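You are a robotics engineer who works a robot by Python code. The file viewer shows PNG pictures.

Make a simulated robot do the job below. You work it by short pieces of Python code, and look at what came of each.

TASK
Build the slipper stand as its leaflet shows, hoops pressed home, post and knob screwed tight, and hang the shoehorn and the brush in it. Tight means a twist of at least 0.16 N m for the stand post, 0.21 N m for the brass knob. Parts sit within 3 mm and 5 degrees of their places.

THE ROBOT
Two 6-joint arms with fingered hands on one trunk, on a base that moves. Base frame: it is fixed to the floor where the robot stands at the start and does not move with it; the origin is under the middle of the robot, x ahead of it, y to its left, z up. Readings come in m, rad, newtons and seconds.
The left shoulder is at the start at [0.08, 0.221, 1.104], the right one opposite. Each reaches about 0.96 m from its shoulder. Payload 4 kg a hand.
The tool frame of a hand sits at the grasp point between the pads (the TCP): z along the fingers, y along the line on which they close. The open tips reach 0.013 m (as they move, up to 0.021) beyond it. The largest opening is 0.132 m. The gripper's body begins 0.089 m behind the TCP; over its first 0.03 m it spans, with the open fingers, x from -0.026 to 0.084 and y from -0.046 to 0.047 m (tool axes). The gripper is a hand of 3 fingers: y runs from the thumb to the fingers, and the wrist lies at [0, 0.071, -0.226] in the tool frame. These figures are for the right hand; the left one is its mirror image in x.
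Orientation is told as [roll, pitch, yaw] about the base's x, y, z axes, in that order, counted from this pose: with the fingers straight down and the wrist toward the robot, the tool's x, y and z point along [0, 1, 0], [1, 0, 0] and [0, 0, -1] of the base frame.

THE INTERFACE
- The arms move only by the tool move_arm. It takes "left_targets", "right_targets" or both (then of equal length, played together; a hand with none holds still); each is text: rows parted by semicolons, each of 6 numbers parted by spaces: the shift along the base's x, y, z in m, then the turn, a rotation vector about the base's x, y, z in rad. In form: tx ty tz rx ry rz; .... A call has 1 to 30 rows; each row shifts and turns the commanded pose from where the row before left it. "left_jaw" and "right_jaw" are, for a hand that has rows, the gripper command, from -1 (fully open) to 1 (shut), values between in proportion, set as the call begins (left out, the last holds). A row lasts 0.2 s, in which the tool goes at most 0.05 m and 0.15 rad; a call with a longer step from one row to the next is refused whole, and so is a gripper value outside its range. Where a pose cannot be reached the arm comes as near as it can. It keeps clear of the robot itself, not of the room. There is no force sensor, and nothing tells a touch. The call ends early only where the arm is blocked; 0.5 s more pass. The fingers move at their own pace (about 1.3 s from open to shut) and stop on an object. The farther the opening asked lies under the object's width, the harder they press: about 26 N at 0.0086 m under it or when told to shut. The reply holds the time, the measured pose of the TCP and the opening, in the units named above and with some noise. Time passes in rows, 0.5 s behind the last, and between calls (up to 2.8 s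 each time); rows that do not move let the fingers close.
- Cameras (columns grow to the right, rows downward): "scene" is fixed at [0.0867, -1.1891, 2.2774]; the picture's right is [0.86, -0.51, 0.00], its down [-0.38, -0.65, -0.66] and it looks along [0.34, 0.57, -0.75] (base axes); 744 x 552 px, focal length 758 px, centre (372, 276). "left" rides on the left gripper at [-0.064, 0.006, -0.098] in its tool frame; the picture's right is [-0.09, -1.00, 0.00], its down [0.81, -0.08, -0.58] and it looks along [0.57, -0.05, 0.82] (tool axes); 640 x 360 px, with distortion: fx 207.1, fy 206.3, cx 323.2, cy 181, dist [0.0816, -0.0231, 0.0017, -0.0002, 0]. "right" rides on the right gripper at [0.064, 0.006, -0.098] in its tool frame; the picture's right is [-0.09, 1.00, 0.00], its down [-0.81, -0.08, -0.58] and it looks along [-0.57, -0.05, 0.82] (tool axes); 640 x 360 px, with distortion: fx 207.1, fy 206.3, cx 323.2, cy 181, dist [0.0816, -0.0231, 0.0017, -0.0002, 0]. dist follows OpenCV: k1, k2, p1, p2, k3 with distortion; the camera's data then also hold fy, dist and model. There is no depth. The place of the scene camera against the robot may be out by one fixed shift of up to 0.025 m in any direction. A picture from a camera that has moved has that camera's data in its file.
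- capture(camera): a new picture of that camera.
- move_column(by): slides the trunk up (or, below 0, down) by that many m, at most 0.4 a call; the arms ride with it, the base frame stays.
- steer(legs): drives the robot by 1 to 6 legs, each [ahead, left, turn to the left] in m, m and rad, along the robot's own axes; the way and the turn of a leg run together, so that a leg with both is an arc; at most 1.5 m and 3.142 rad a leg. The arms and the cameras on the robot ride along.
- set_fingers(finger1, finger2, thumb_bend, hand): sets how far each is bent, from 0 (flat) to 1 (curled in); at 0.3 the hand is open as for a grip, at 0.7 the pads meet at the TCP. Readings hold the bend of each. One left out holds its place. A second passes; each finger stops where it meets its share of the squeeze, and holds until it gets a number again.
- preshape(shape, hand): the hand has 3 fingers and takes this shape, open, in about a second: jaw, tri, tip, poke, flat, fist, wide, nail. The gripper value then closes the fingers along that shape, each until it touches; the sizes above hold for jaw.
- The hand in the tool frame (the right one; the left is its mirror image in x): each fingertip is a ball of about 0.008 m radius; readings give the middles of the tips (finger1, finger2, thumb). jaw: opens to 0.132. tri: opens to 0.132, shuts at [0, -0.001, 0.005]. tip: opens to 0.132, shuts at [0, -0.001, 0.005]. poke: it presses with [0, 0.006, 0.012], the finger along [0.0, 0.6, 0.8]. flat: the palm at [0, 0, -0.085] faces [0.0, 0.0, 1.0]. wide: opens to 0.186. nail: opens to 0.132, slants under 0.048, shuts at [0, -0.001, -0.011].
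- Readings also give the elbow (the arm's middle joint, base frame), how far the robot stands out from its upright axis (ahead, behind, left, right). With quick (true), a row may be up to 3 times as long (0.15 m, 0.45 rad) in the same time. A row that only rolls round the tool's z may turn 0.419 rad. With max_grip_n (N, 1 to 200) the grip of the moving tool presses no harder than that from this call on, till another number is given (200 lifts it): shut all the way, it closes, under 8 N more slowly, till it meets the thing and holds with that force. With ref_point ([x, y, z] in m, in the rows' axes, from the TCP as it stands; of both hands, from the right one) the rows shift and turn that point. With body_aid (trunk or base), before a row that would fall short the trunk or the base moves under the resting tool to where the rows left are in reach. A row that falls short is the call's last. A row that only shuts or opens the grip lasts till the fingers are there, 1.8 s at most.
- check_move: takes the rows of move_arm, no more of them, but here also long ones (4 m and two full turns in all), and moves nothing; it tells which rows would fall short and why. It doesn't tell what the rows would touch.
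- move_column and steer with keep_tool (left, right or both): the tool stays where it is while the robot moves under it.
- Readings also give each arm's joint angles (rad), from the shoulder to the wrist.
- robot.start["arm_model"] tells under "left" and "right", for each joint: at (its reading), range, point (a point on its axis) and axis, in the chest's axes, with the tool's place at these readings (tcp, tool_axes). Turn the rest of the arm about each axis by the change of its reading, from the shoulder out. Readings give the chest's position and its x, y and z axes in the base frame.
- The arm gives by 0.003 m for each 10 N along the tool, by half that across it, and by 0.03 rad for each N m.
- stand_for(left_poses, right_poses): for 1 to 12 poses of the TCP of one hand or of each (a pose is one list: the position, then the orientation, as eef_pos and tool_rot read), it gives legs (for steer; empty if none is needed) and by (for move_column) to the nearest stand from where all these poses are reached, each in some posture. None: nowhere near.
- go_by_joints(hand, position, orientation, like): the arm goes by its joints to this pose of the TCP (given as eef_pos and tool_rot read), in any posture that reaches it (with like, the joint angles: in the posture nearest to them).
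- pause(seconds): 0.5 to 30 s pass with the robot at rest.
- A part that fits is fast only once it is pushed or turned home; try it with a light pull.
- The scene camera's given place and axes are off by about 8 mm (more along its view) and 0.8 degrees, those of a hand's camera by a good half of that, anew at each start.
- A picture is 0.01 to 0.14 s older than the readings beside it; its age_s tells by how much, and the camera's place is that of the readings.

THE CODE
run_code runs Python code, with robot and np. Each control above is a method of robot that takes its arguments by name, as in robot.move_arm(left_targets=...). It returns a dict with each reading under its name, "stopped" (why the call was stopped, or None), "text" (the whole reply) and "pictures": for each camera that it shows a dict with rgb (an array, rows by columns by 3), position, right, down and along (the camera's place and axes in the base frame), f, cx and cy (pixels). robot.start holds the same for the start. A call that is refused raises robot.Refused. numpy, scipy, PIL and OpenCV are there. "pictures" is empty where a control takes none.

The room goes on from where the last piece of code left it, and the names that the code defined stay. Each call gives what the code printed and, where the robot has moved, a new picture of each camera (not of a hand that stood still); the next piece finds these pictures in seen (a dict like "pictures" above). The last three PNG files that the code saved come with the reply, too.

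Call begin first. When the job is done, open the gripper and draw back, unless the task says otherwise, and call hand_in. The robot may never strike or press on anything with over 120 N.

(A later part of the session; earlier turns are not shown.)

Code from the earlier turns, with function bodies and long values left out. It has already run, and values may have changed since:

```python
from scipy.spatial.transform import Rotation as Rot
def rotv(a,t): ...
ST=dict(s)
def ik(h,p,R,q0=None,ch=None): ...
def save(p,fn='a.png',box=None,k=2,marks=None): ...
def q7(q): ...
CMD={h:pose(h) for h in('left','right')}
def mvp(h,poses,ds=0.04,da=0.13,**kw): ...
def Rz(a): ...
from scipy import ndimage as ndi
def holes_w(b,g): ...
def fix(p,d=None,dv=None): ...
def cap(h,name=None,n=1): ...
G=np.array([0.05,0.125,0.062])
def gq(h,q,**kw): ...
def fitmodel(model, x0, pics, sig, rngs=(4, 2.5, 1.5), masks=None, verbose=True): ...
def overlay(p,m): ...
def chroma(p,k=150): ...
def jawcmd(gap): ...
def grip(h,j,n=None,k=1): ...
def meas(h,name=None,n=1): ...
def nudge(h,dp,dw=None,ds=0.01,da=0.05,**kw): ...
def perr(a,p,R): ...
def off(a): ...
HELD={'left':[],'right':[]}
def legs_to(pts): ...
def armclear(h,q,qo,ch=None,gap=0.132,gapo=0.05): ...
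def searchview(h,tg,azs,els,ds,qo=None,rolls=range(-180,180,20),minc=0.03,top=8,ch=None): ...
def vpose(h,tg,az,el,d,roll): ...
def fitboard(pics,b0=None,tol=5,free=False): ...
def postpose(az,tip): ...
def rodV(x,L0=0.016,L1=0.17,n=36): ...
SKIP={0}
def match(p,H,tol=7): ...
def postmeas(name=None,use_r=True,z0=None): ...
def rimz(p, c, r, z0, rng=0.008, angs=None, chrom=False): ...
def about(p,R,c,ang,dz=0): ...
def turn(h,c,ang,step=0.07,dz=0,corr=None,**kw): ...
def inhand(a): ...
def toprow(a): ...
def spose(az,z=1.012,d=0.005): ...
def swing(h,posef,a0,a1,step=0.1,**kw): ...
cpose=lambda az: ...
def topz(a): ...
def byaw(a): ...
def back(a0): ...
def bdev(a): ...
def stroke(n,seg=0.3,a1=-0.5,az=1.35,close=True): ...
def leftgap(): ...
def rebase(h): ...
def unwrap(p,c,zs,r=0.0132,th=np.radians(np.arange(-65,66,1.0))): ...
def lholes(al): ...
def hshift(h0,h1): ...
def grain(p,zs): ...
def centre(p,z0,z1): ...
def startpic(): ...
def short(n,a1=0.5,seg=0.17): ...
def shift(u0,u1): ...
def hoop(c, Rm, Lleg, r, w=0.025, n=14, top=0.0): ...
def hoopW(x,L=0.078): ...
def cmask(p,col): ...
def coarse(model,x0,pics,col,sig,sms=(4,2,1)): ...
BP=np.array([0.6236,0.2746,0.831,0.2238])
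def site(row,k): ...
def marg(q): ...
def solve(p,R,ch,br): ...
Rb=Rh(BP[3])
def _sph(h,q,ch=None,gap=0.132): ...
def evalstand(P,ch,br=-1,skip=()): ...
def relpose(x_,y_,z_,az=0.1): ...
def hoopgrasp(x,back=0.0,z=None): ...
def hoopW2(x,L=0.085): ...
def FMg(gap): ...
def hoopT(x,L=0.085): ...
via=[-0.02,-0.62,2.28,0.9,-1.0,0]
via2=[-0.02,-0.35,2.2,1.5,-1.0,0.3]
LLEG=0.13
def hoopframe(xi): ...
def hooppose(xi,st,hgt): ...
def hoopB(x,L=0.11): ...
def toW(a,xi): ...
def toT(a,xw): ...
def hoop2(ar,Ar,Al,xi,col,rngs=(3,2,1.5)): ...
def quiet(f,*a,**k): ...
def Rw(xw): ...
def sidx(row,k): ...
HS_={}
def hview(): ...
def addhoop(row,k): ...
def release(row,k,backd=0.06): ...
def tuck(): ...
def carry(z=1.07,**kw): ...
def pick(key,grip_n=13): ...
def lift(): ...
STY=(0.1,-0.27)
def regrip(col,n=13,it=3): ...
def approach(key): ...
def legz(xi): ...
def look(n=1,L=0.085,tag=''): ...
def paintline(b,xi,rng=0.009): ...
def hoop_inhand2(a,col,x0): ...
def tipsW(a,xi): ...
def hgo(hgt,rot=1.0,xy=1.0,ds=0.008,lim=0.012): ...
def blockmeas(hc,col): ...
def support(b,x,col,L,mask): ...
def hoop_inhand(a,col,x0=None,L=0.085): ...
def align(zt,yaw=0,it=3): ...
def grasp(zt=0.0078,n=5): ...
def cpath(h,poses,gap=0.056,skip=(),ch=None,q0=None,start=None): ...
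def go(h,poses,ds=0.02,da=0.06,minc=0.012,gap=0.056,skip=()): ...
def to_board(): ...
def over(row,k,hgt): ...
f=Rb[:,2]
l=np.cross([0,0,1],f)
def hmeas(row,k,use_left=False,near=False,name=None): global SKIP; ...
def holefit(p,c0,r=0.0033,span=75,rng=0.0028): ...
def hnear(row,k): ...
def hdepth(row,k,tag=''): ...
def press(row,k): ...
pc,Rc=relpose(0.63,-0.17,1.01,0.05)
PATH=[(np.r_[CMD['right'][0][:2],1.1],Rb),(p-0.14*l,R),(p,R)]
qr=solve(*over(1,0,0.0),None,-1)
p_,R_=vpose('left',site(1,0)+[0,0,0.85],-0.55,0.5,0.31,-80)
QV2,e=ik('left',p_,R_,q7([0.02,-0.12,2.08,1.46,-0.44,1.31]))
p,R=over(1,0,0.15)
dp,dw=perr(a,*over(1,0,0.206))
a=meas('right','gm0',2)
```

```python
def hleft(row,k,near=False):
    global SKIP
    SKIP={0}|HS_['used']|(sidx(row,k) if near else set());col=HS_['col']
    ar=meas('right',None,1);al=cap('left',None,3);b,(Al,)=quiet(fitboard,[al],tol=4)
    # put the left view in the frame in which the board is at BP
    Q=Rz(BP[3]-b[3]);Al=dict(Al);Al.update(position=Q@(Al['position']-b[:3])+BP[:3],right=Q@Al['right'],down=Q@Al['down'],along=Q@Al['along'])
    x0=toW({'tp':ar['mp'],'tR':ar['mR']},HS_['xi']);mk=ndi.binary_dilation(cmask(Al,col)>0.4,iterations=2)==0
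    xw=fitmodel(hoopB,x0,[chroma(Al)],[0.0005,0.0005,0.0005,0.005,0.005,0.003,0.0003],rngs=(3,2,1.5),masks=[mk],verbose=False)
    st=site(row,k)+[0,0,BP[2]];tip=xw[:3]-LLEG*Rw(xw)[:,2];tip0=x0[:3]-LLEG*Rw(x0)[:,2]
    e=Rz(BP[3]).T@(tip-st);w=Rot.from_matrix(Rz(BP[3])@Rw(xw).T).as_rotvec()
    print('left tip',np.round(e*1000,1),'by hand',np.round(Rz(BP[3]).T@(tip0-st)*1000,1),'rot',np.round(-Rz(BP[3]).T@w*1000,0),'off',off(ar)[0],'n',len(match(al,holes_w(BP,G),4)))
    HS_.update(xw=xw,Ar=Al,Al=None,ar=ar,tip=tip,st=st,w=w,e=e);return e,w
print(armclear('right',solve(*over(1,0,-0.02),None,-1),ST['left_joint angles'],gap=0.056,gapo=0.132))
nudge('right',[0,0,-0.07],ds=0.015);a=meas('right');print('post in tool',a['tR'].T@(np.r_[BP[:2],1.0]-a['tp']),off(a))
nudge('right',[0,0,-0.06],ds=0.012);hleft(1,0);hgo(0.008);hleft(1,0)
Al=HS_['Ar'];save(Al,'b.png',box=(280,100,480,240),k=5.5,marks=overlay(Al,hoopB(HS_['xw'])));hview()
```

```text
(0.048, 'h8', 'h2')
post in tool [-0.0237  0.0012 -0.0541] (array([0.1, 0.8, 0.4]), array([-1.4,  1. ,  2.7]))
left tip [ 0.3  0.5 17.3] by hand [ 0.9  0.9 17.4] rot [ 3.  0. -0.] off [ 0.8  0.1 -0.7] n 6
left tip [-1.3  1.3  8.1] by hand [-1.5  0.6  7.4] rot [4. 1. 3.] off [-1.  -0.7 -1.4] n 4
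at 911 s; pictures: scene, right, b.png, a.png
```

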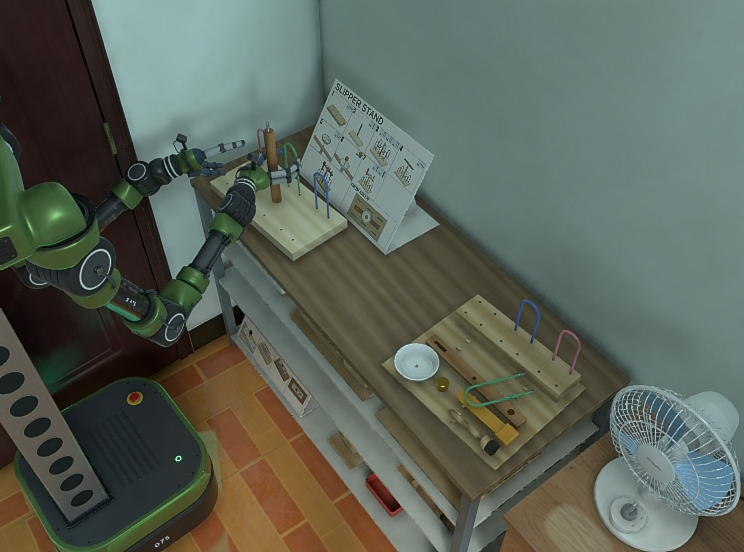

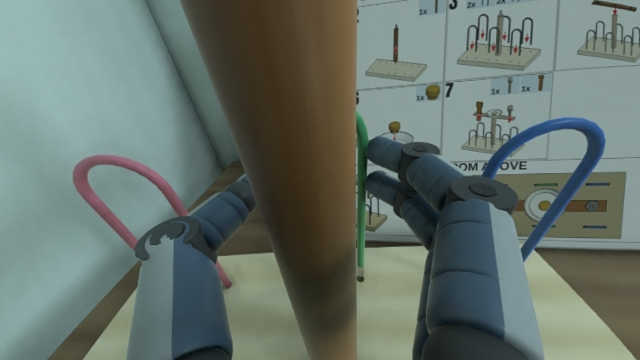

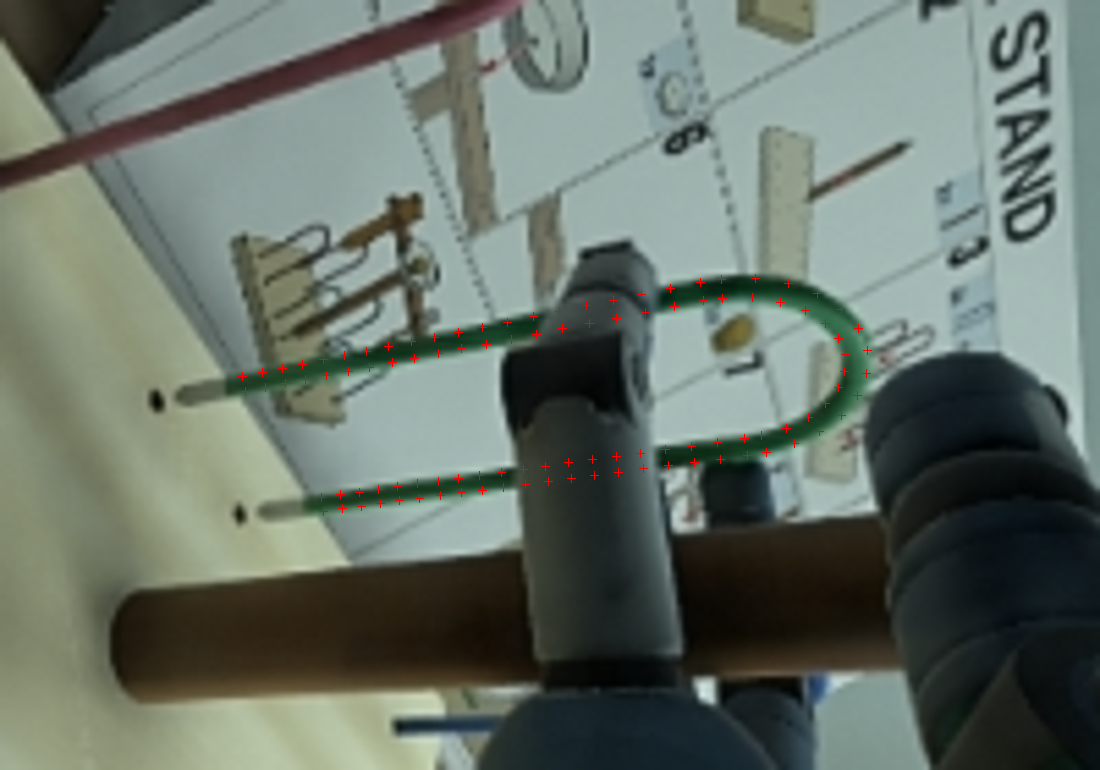

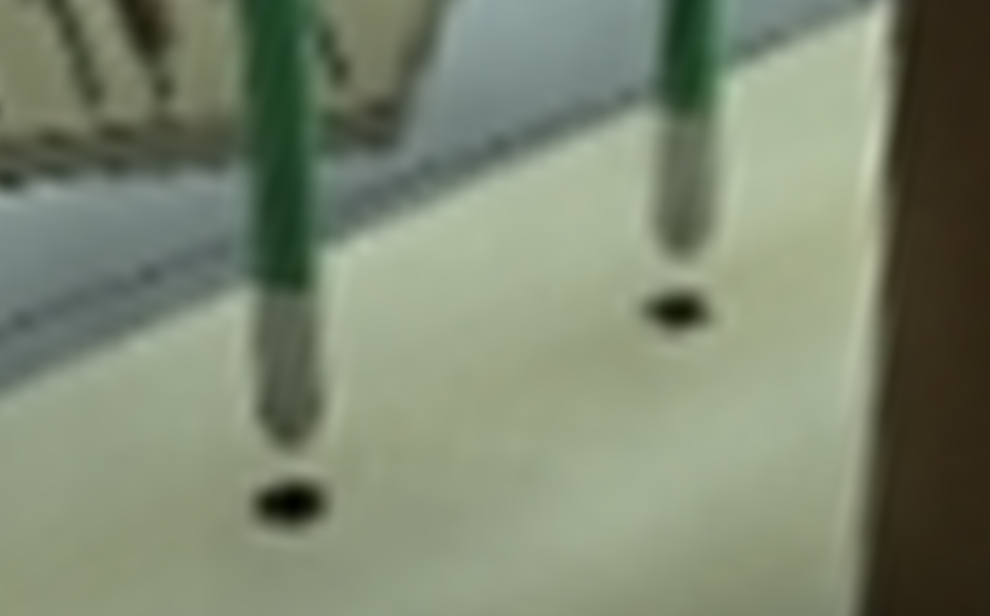

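```python
hgo(0.003,0.5,0.7);hleft(1,0,True)
ar=HS_['ar'];HS_['Al']=fix(ar);hview()
```

```text
left tip [1.4 0.5 3.6] by hand [1.8 0.3 3.6] rot [3. 0. 0.] off [ 0.9  0.3 -0.2] n 4
at 912 s; pictures: scene, right, a.png
```

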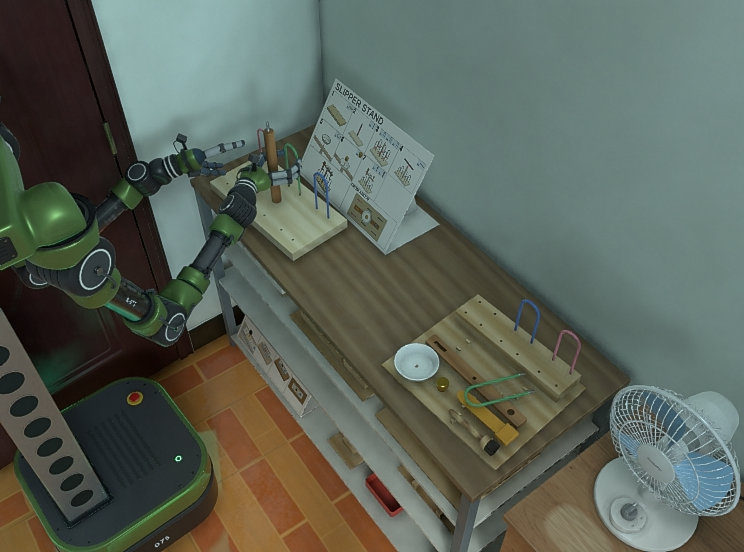

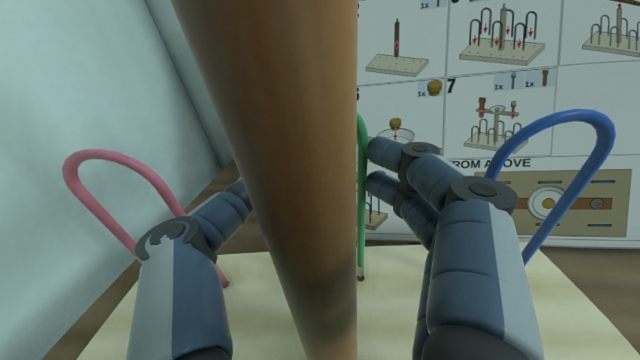

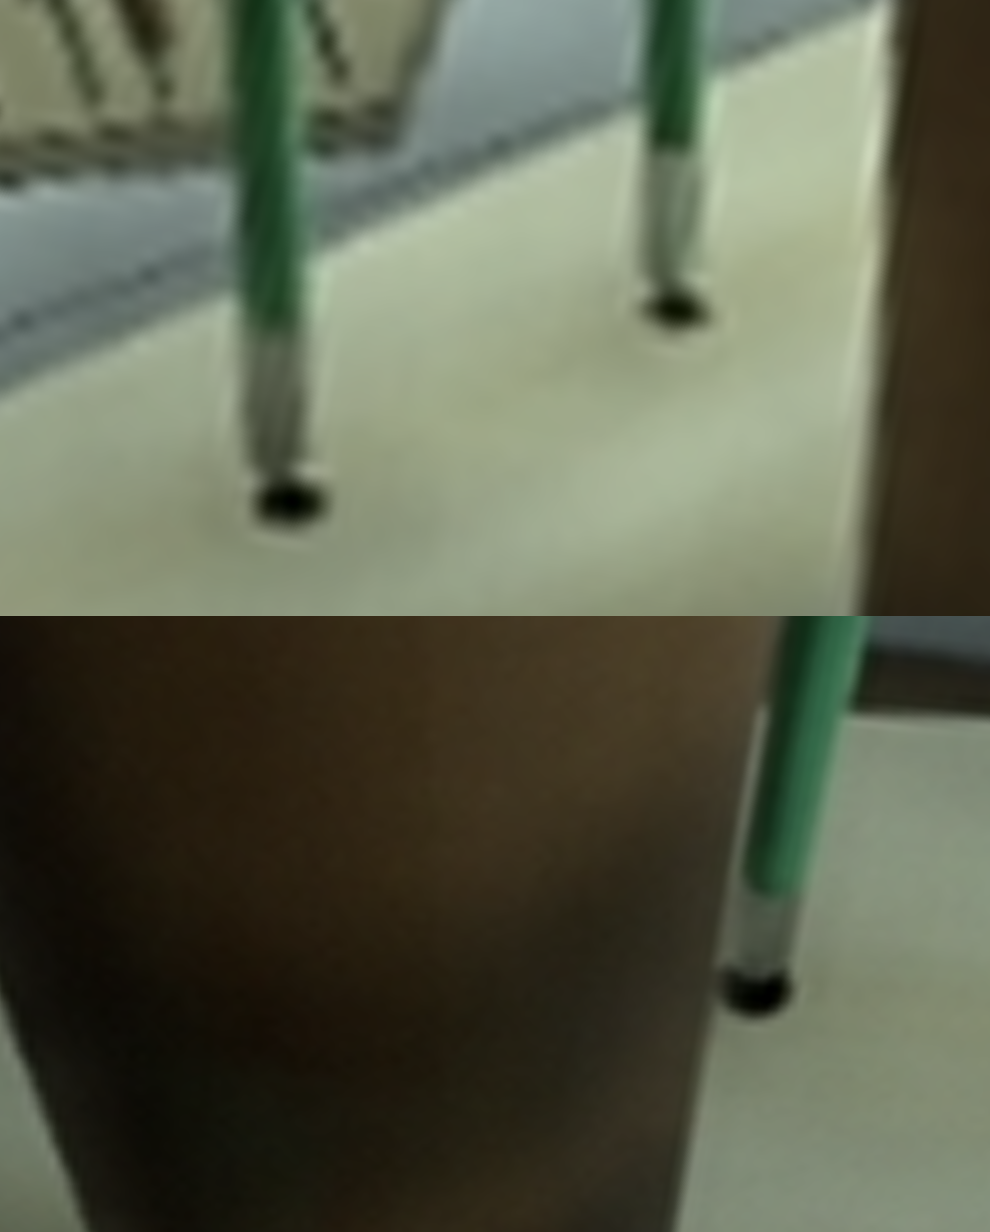

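```python
for i in range(3):
    hgo(0.002,0.3,0.55);e,w=hleft(1,0,True)
    if np.linalg.norm(e[:2])<1.0e-3:break
hgo(-0.005,0,0.3,0.002);e,w=hleft(1,0,True)
if e[2]<-0.003:
    nudge('right',[0,0,-0.014-e[2]],ds=0.003);e,w=hleft(1,0,True)
HS_['Al']=fix(HS_['ar']);hview()
```

```text
left tip [-0.3  0.5  1.6] by hand [-0.5  0.2  1.2] rot [ 3. -0.  1.] off [-0.3  0.1 -1. ] n 4
left tip [ 0.1 -0.4 -4.9] by hand [-0.1 -0.9 -4.6] rot [ 6. -3. -1.] off [ 0.1 -0.9 -0.2] n 4
left tip [  0.4  -0.2 -14.5] by hand [ -1.3  -0.3 -13.6] rot [  6. -14.   0.] off [-1.  -0.6 -0.1] n 3
at 916 s; pictures: scene, right, a.png
```

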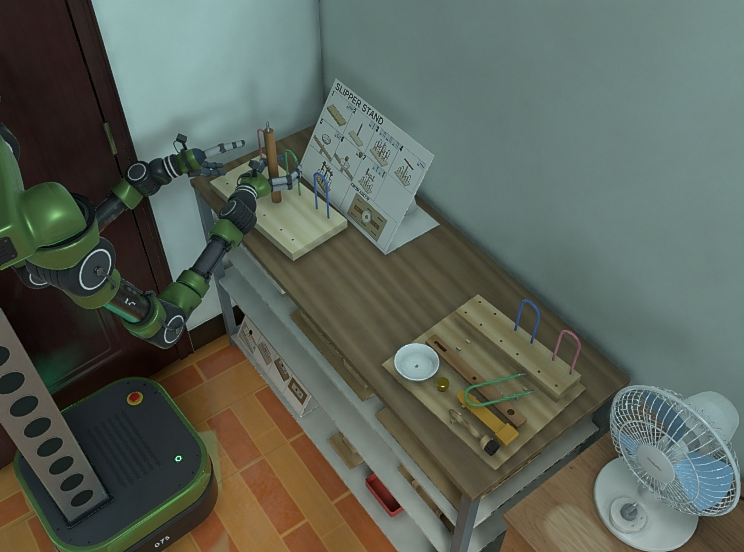

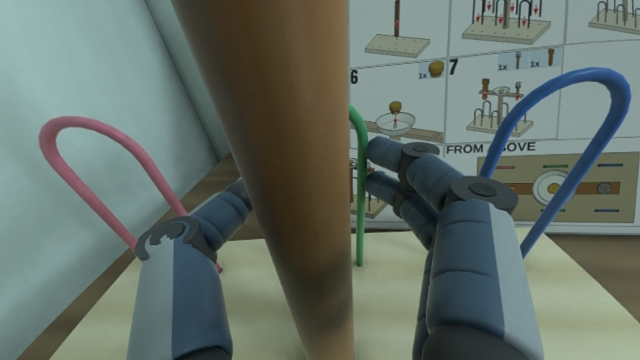

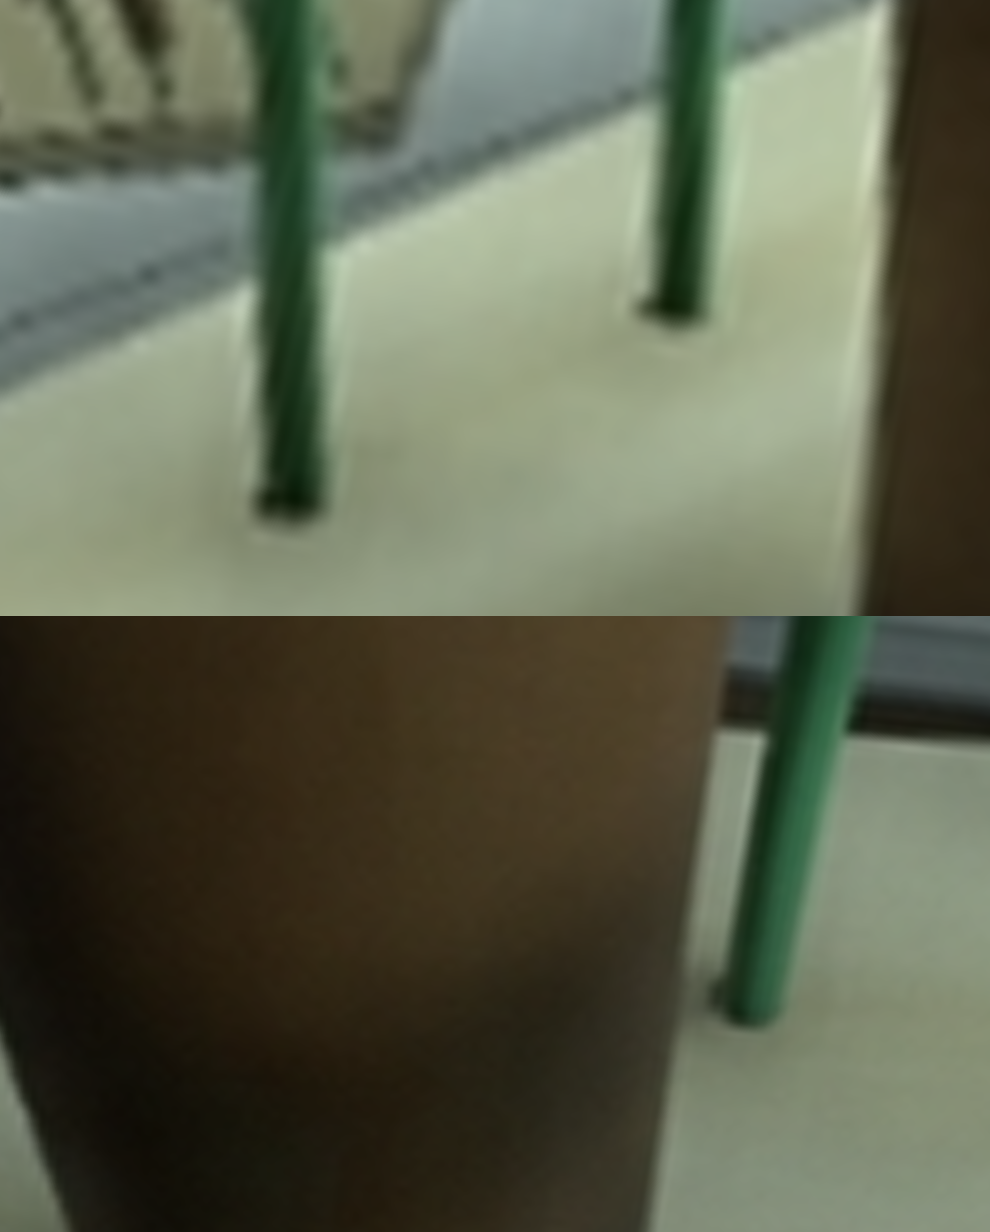

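```python
grip('right',1,12);o0=-0.3
for dz in(-0.0025,-0.002,-0.0015,-0.0015):
    nudge('right',[0,0,dz],ds=0.001);e,w=hleft(1,0,True);o=off(HS_['ar'])[0][2]
    if o-o0>3.0:break
nudge('right',[0,0,(o-o0)*0.001+0.0003],ds=0.002);hleft(1,0,True)
nudge('right',[0,0,0.003],ds=0.001);hleft(1,0,True)
nudge('right',[0,0,-0.004],ds=0.001);hleft(1,0,True)
HS_['Al']=fix(HS_['ar']);hview()
```

```text
left tip [  2.7  -2.2 -16.6] by hand [ -0.9  -1.7 -16. ] rot [  2. -12.   3.] off [-1.2 -1.6 -0.1] n 2
left tip [ -0.4  -1.9 -17.9] by hand [ -0.5  -2.  -18.5] rot [-1. -7.  1.] off [-0.7 -1.6 -0.6] n 2
left tip [  1.1   2.7 -20.4] by hand [  0.  -2. -20.] rot [-3. -6.  5.] off [-0.3 -1.4 -0.6] n 2
left tip [  1.5   2.4 -20.4] by hand [  0.5  -2.7 -21.3] rot [-3. -7.  2.] off [ 0.2 -1.9 -0.4] n 2
left tip [  1.6   2.3 -20.2] by hand [  0.5  -2.7 -21.3] rot [-3. -7.  2.] off [ 0.2 -1.9 -0.6] n 2
left tip [  1.1   3.3 -18. ] by hand [ -0.   -1.9 -18.3] rot [-2. -7.  2.] off [-0.4 -1.3 -0.5] n 2
left tip [  0.6   2.6 -22.1] by hand [ -0.7  -2.1 -22.4] rot [-3. -7.  0.] off [-0.9 -1.5 -0.6] n 2
at 948 s; pictures: scene, right, a.png
```

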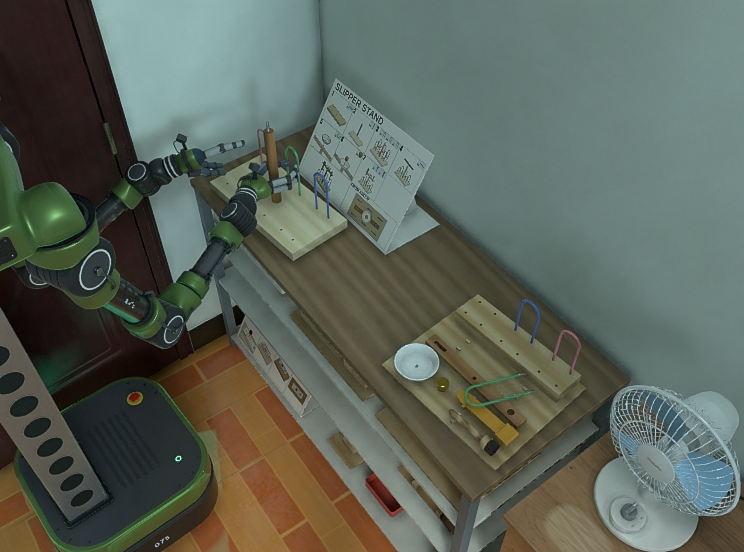

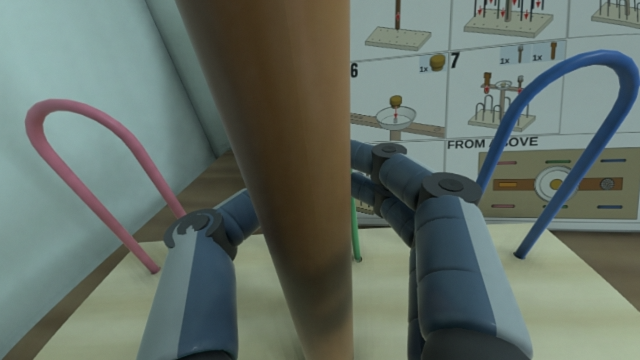

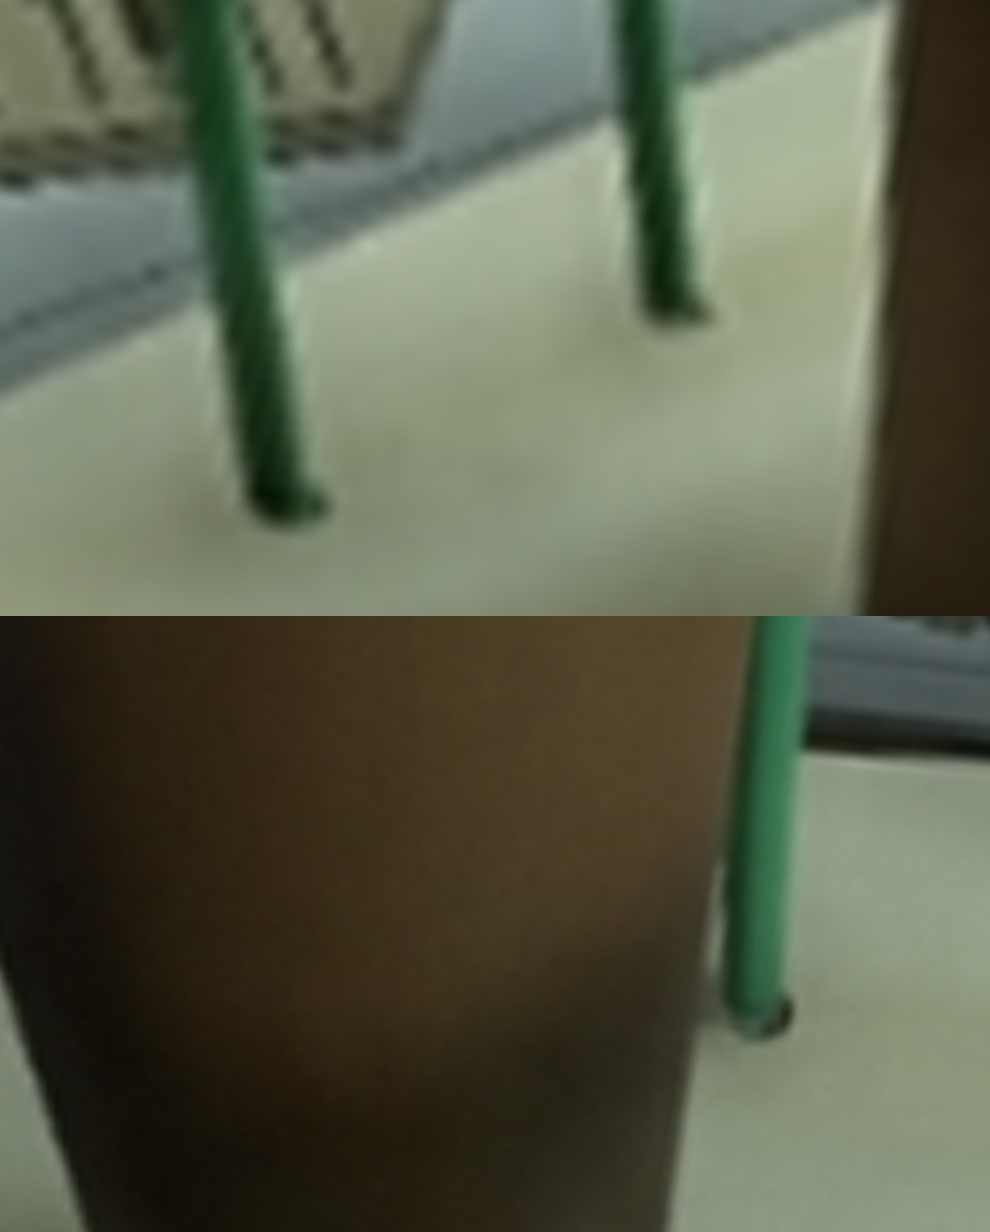

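```python
print(ST['right_finger_gap']);grip('right',jawcmd(0.078));HELD['right']=[]
ar=meas('right',None,2);al=cap('left',None,3);SKIP={0}|HS_['used']|sidx(1,0);b,(Al,)=fitboard([al],tol=4);Ar=fix(ar)
st=site(1,0)+[0,0,BP[2]]
def leanmod(x,L=0.105):
    # x: depth, lean, dx, dy, roll
    Rm=Rz(BP[3])@rotv([0,1,0],x[1])@rotv([1,0,0],x[4]);return hoop(st+Rz(BP[3])@np.array([x[2],x[3],0])+(LLEG-x[0])*Rm[:,2],Rm,L,0.0027,n=20)
sgl=[0.003,0.1,0.001,0.0005,0.01]
xl=coarse(leanmod,[0.014,0.2,0,0,0],[Al],'g',sgl,(6,3,1.5));print(xl)
mk=[ndi.binary_dilation(cmask(p,'g')>0.4,iterations=2)==0 for p in(Al,Ar)]
xl=fitmodel(leanmod,xl,[chroma(Al),chroma(Ar)],sgl,rngs=(2,1.5),masks=mk);print(xl)
save(Al,'a.png',box=(280,80,480,240),k=5.5,marks=overlay(Al,leanmod(xl)));save(Ar,'b.png',box=(160,40,480,330),k=3,marks=overlay(Ar,leanmod(xl)))
print('TCP in site frame',Rz(BP[3]).T@(ar['mp']-st))
```

```text
0.0249
board [0.6229 0.274  0.8313 0.2216] n [2] med 0.008
[ 0.0166 -0.0264 -0.0006 -0.0002  0.0031]
n 122 med 0.2601939091501835
[ 0.0167 -0.0231 -0.0003 -0.0001 -0.0012]
TCP in site frame [-0.0092 -0.0011  0.0916]
at 952 s; pictures: scene, right, a.png, b.png
```

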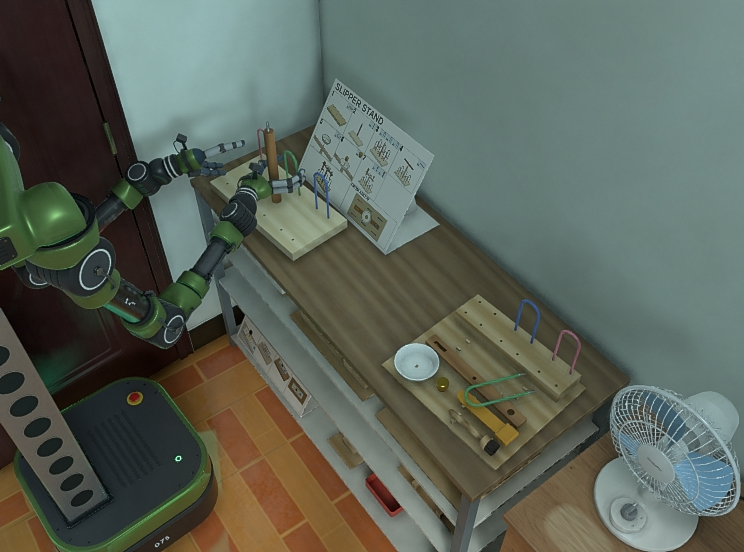

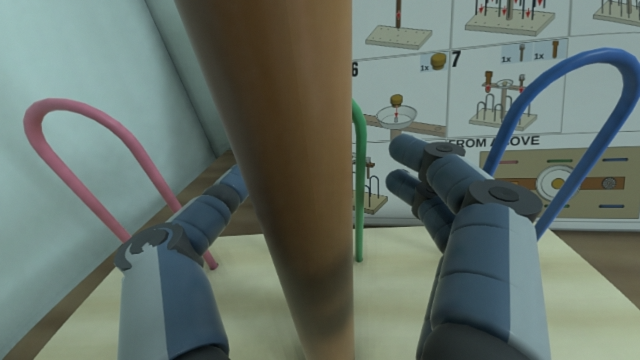

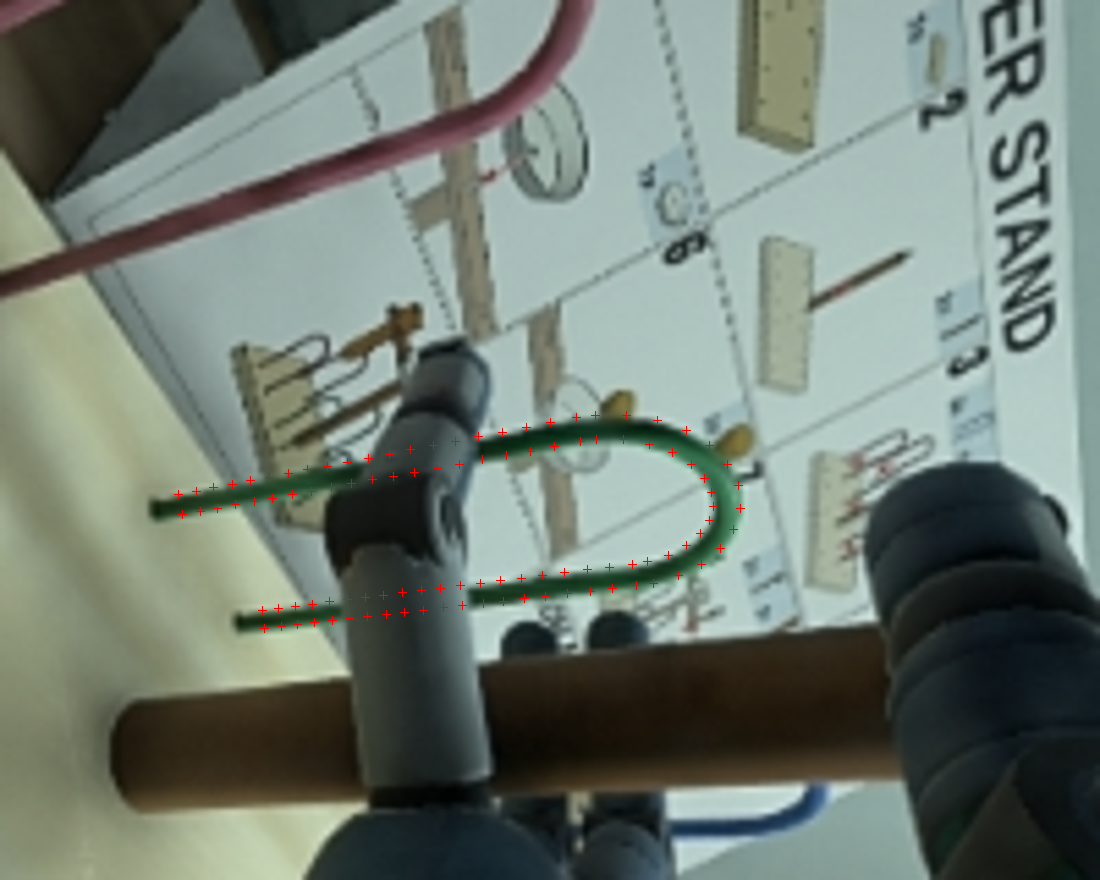

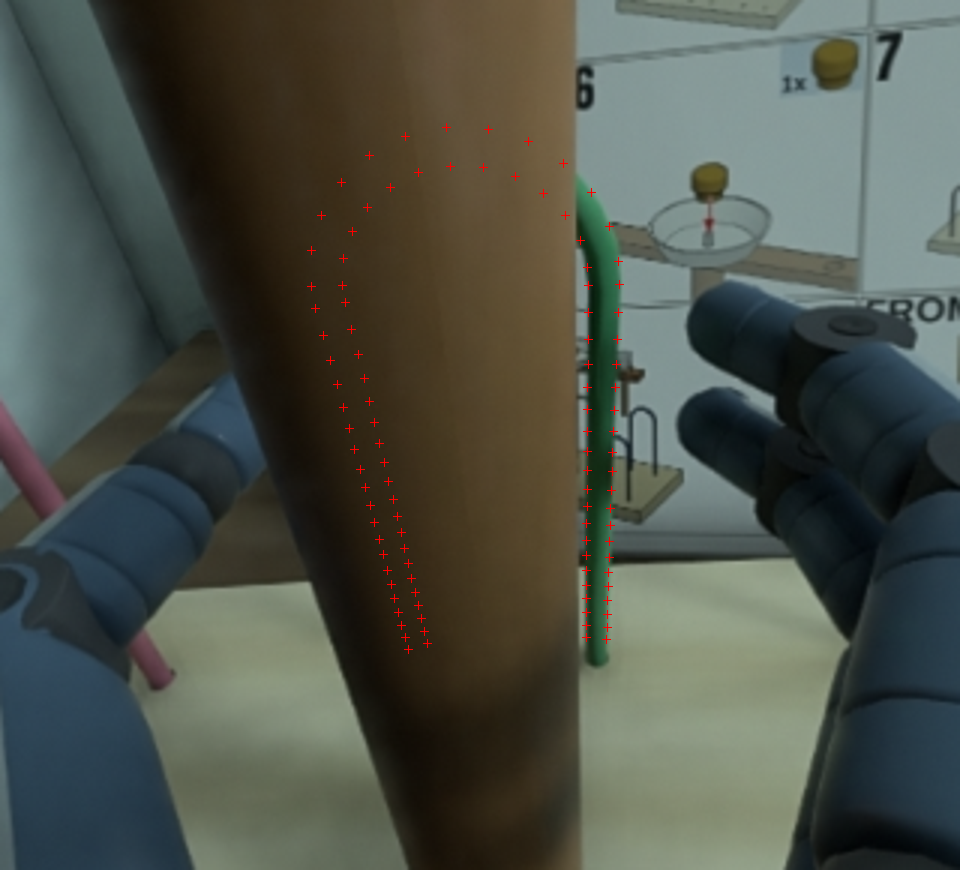

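```python
def leanmeas(row,k,col,x0,tag=''):
    global st,SKIP
    SKIP={0}|HS_['used']|sidx(row,k);ar=meas('right',None,1);al=cap('left',None,2);Al=fix(al)
    if 'Lfix' in HS_: Al={**HS_['Lfix'],'rgb':al['rgb']}
    Ar=fix(ar);st=site(row,k)+[0,0,BP[2]];mk=[ndi.binary_dilation(cmask(p,col)>0.4,iterations=2)==0 for p in(Al,Ar)]
    x=fitmodel(leanmod,x0,[chroma(Al),chroma(Ar)],sgl,rngs=(3,2,1.5),masks=mk,verbose=False);t=Rz(BP[3]).T@(ar['mp']-st)
    print(tag,'depth %.1f lean %.3f dx %.1f dy %.1f'%(x[0]*1000,x[1],x[2]*1000,x[3]*1000),'legz %.1f'%((x[2]+x[1]*t[2]-t[0])*1000),'tcp',(t*1000).round(1),'off',off(ar)[0],'gap',ST['right_finger_gap']);HS_['ar']=ar;return x,t
HS_['Lfix']=Al
grip('right',jawcmd(0.064));nudge('right',Rz(BP[3])@np.array([0.0008,0.0008,0.005]));xl,t=leanmeas(1,0,'g',xl,'open')
grip('right',1,5);xl,t=leanmeas(1,0,'g',xl,'grip5')
```

```text
open depth 16.5 lean -0.025 dx -1.3 dy -0.6 legz 3.9 tcp [-7.6 -0.9 96.9] off [ 0.2 -1.5 -0.2] gap 0.0638
grip5 depth 16.4 lean -0.026 dx -1.2 dy -0.4 legz 4.0 tcp [-7.8 -0.8 96.8] off [ 0.  -1.3 -0.3] gap 0.0521
at 956 s; pictures: scene, right
```

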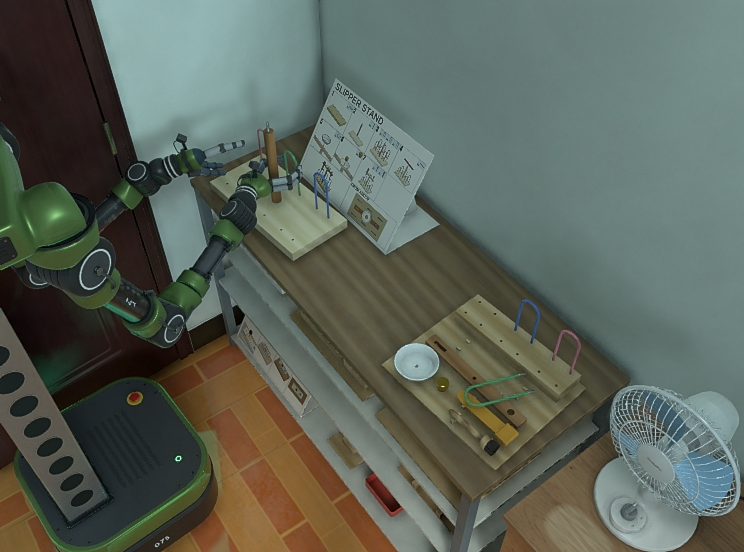

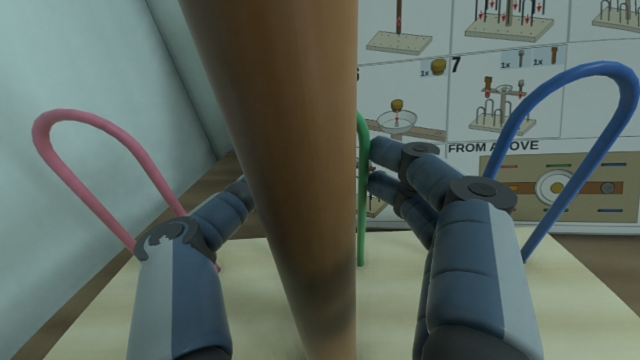

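```python
nudge('right',Rz(BP[3])@np.array([0.0018,0.0003,0]));xl,t=leanmeas(1,0,'g',xl,'upright')
grip('right',1,10);xl,t=leanmeas(1,0,'g',xl,'grip10');o0=off(HS_['ar'])[0][2]
for i in range(5):
    if ST['right_finger_gap']<0.048:break
    nudge('right',[0,0,-0.0012],ds=0.0006);xl,t=leanmeas(1,0,'g',xl,'press');o=off(HS_['ar'])[0][2]
    if o-o0>2.8:break
```

```text
upright depth 16.2 lean -0.022 dx -1.6 dy 0.1 legz 3.5 tcp [-7.3  1.1 95.5] off [-1.6 -0.1 -1.6] gap 0.0518
grip10 depth 16.5 lean -0.013 dx -0.7 dy 0.1 legz 5.4 tcp [-7.3  1.2 95.6] off [-1.7 -0.  -1.5] gap 0.0507
press depth 16.2 lean -0.028 dx -1.2 dy 0.3 legz 3.0 tcp [-6.9  1.  95.5] off [-1.2 -0.1 -0.4] gap 0.0507
press depth 16.2 lean -0.002 dx -0.6 dy -0.5 legz 4.7 tcp [-5.5 -0.4 96.1] off [ 0.4 -1.1  1.4] gap 0.0507
at 960 s; pictures: scene
```

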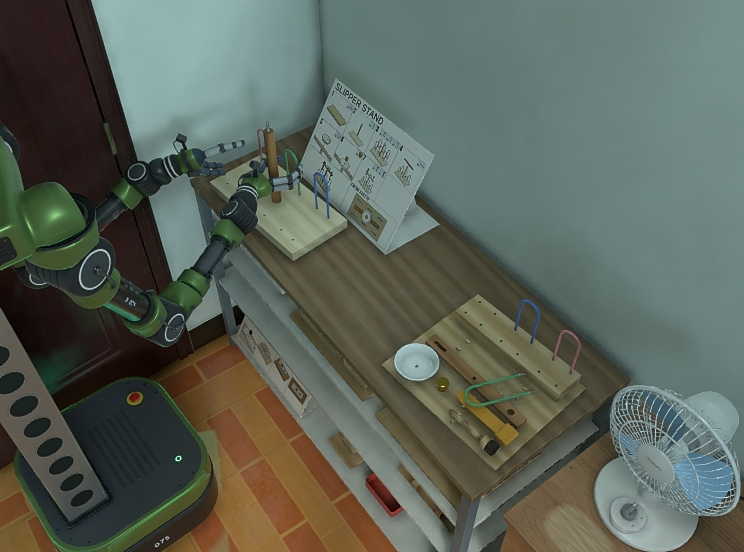

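```python
for i in range(2):
    nudge('right',[0,0,-0.0012],ds=0.0006);xl,t=leanmeas(1,0,'g',xl,'press')
o=off(HS_['ar'])[0][2]
nudge('right',[0,0,(o+0.4)*0.001],ds=0.001);xl,t=leanmeas(1,0,'g',xl,'relax')
nudge('right',[0,0,0.003],ds=0.001);xl,t=leanmeas(1,0,'g',xl,'pull')
nudge('right',[0,0,-0.0045],ds=0.001);xl,t=leanmeas(1,0,'g',xl,'back')
```

```text
press depth 16.2 lean -0.004 dx -0.4 dy -0.6 legz 4.8 tcp [-5.6 -0.5 95.9] off [ 0.4 -1.3  2.4] gap 0.0507
press depth 16.2 lean -0.007 dx -0.2 dy -0.7 legz 5.0 tcp [-5.9 -0.5 95.8] off [ 0.1 -1.3  3.6] gap 0.0508
relax depth 16.2 lean -0.007 dx -0.1 dy -0.9 legz 5.2 tcp [-6.  -0.4 95.8] off [-0.  -1.3 -0.5] gap 0.0508
pull depth 16.2 lean 0.004 dx -0.4 dy -0.8 legz 7.0 tcp [-7.1  0.5 97.1] off [-1.3 -0.6 -2.2] gap 0.0508
back depth 16.5 lean 0.003 dx 0.4 dy -1.1 legz 6.3 tcp [-5.6  0.4 96.8] off [ 0.2 -0.4  2. ] gap 0.0505
at 967 s; pictures: scene
```

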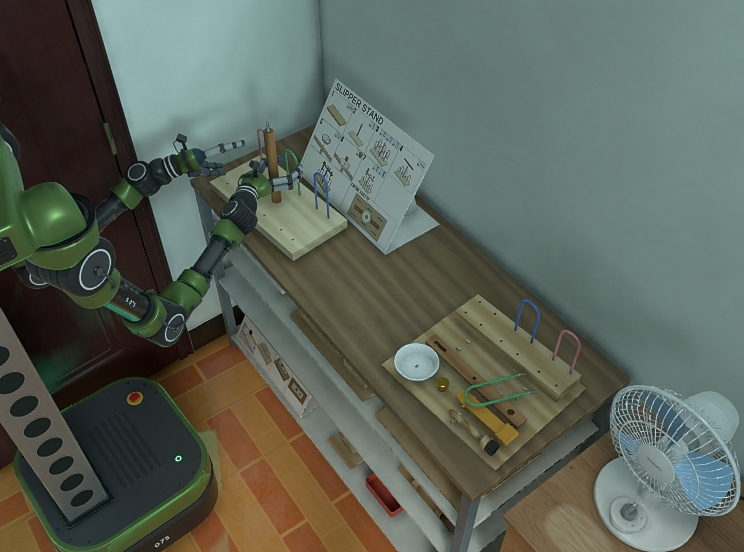

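```python
grip('right',jawcmd(0.078));xl,t=leanmeas(1,0,'g',xl,'free');HS_.pop('Lfix')
p,R=CMD['right'];mvp('right',[(p-0.11*f,R)],0.015);addhoop(1,0)
pc,Rc=relpose(0.63,-0.17,1.01,0.05);p,R=CMD['right']
go('right',[(p-0.02*f-0.15*l+[0,0,0.06],Rb),(pc,Rc)],0.035,0.1,gap=0.078,minc=0.008)
tuck();legs_to([STY]);approach('b2');print(grasp(0.0072))
```

```text
free depth 16.6 lean 0.007 dx 0.6 dy -1.5 legz 7.7 tcp [-6.4  0.7 94.5] off [-0.6 -0.3 -0.3] gap 0.078
base [0.0998, -0.273, 0.175] [0.649, 0.29, 0.294, 0.314]
n 148 med 0.4171068417618178
hoop [ 0.9298 -0.4497  0.9399  0.1168 -0.018   0.0079  0.0027]
open t 990.2 legz [4.9 4.9 4.6] x,y [15.1  1. ] rot [-0.002  0.013 -0.002] gap 0.0634
open t 991.3 legz [7.2 7.1 6.8] x,y [16.5  0.4] rot [-0.004  0.013 -0.002] gap 0.0634
grip t 993.1 legz [7.4 6.6 6.3] x,y [16.5 -0. ] rot [-0.019  0.013 -0.003] gap 0.0523
up t 994.3 legz [7.5 6.8 6.5] x,y [16.3 -0.1] rot [-0.016  0.009 -0.001] gap 0.0523
up t 995.2 legz [7.7 6.8 6.6] x,y [16.2 -0.1] rot [-0.02   0.01   0.001] gap 0.0523
up t 996.3 legz [7.9 6.7 6.4] x,y [16.2 -0.2] rot [-0.027  0.011 -0.005] gap 0.0523
out [7.9 6.2 6.3] [ 0.0164 -0.0002  0.0071 -0.0336 -0.0013 -0.0039  0.0027]
True
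at 998 s; pictures: scene, right, left
```

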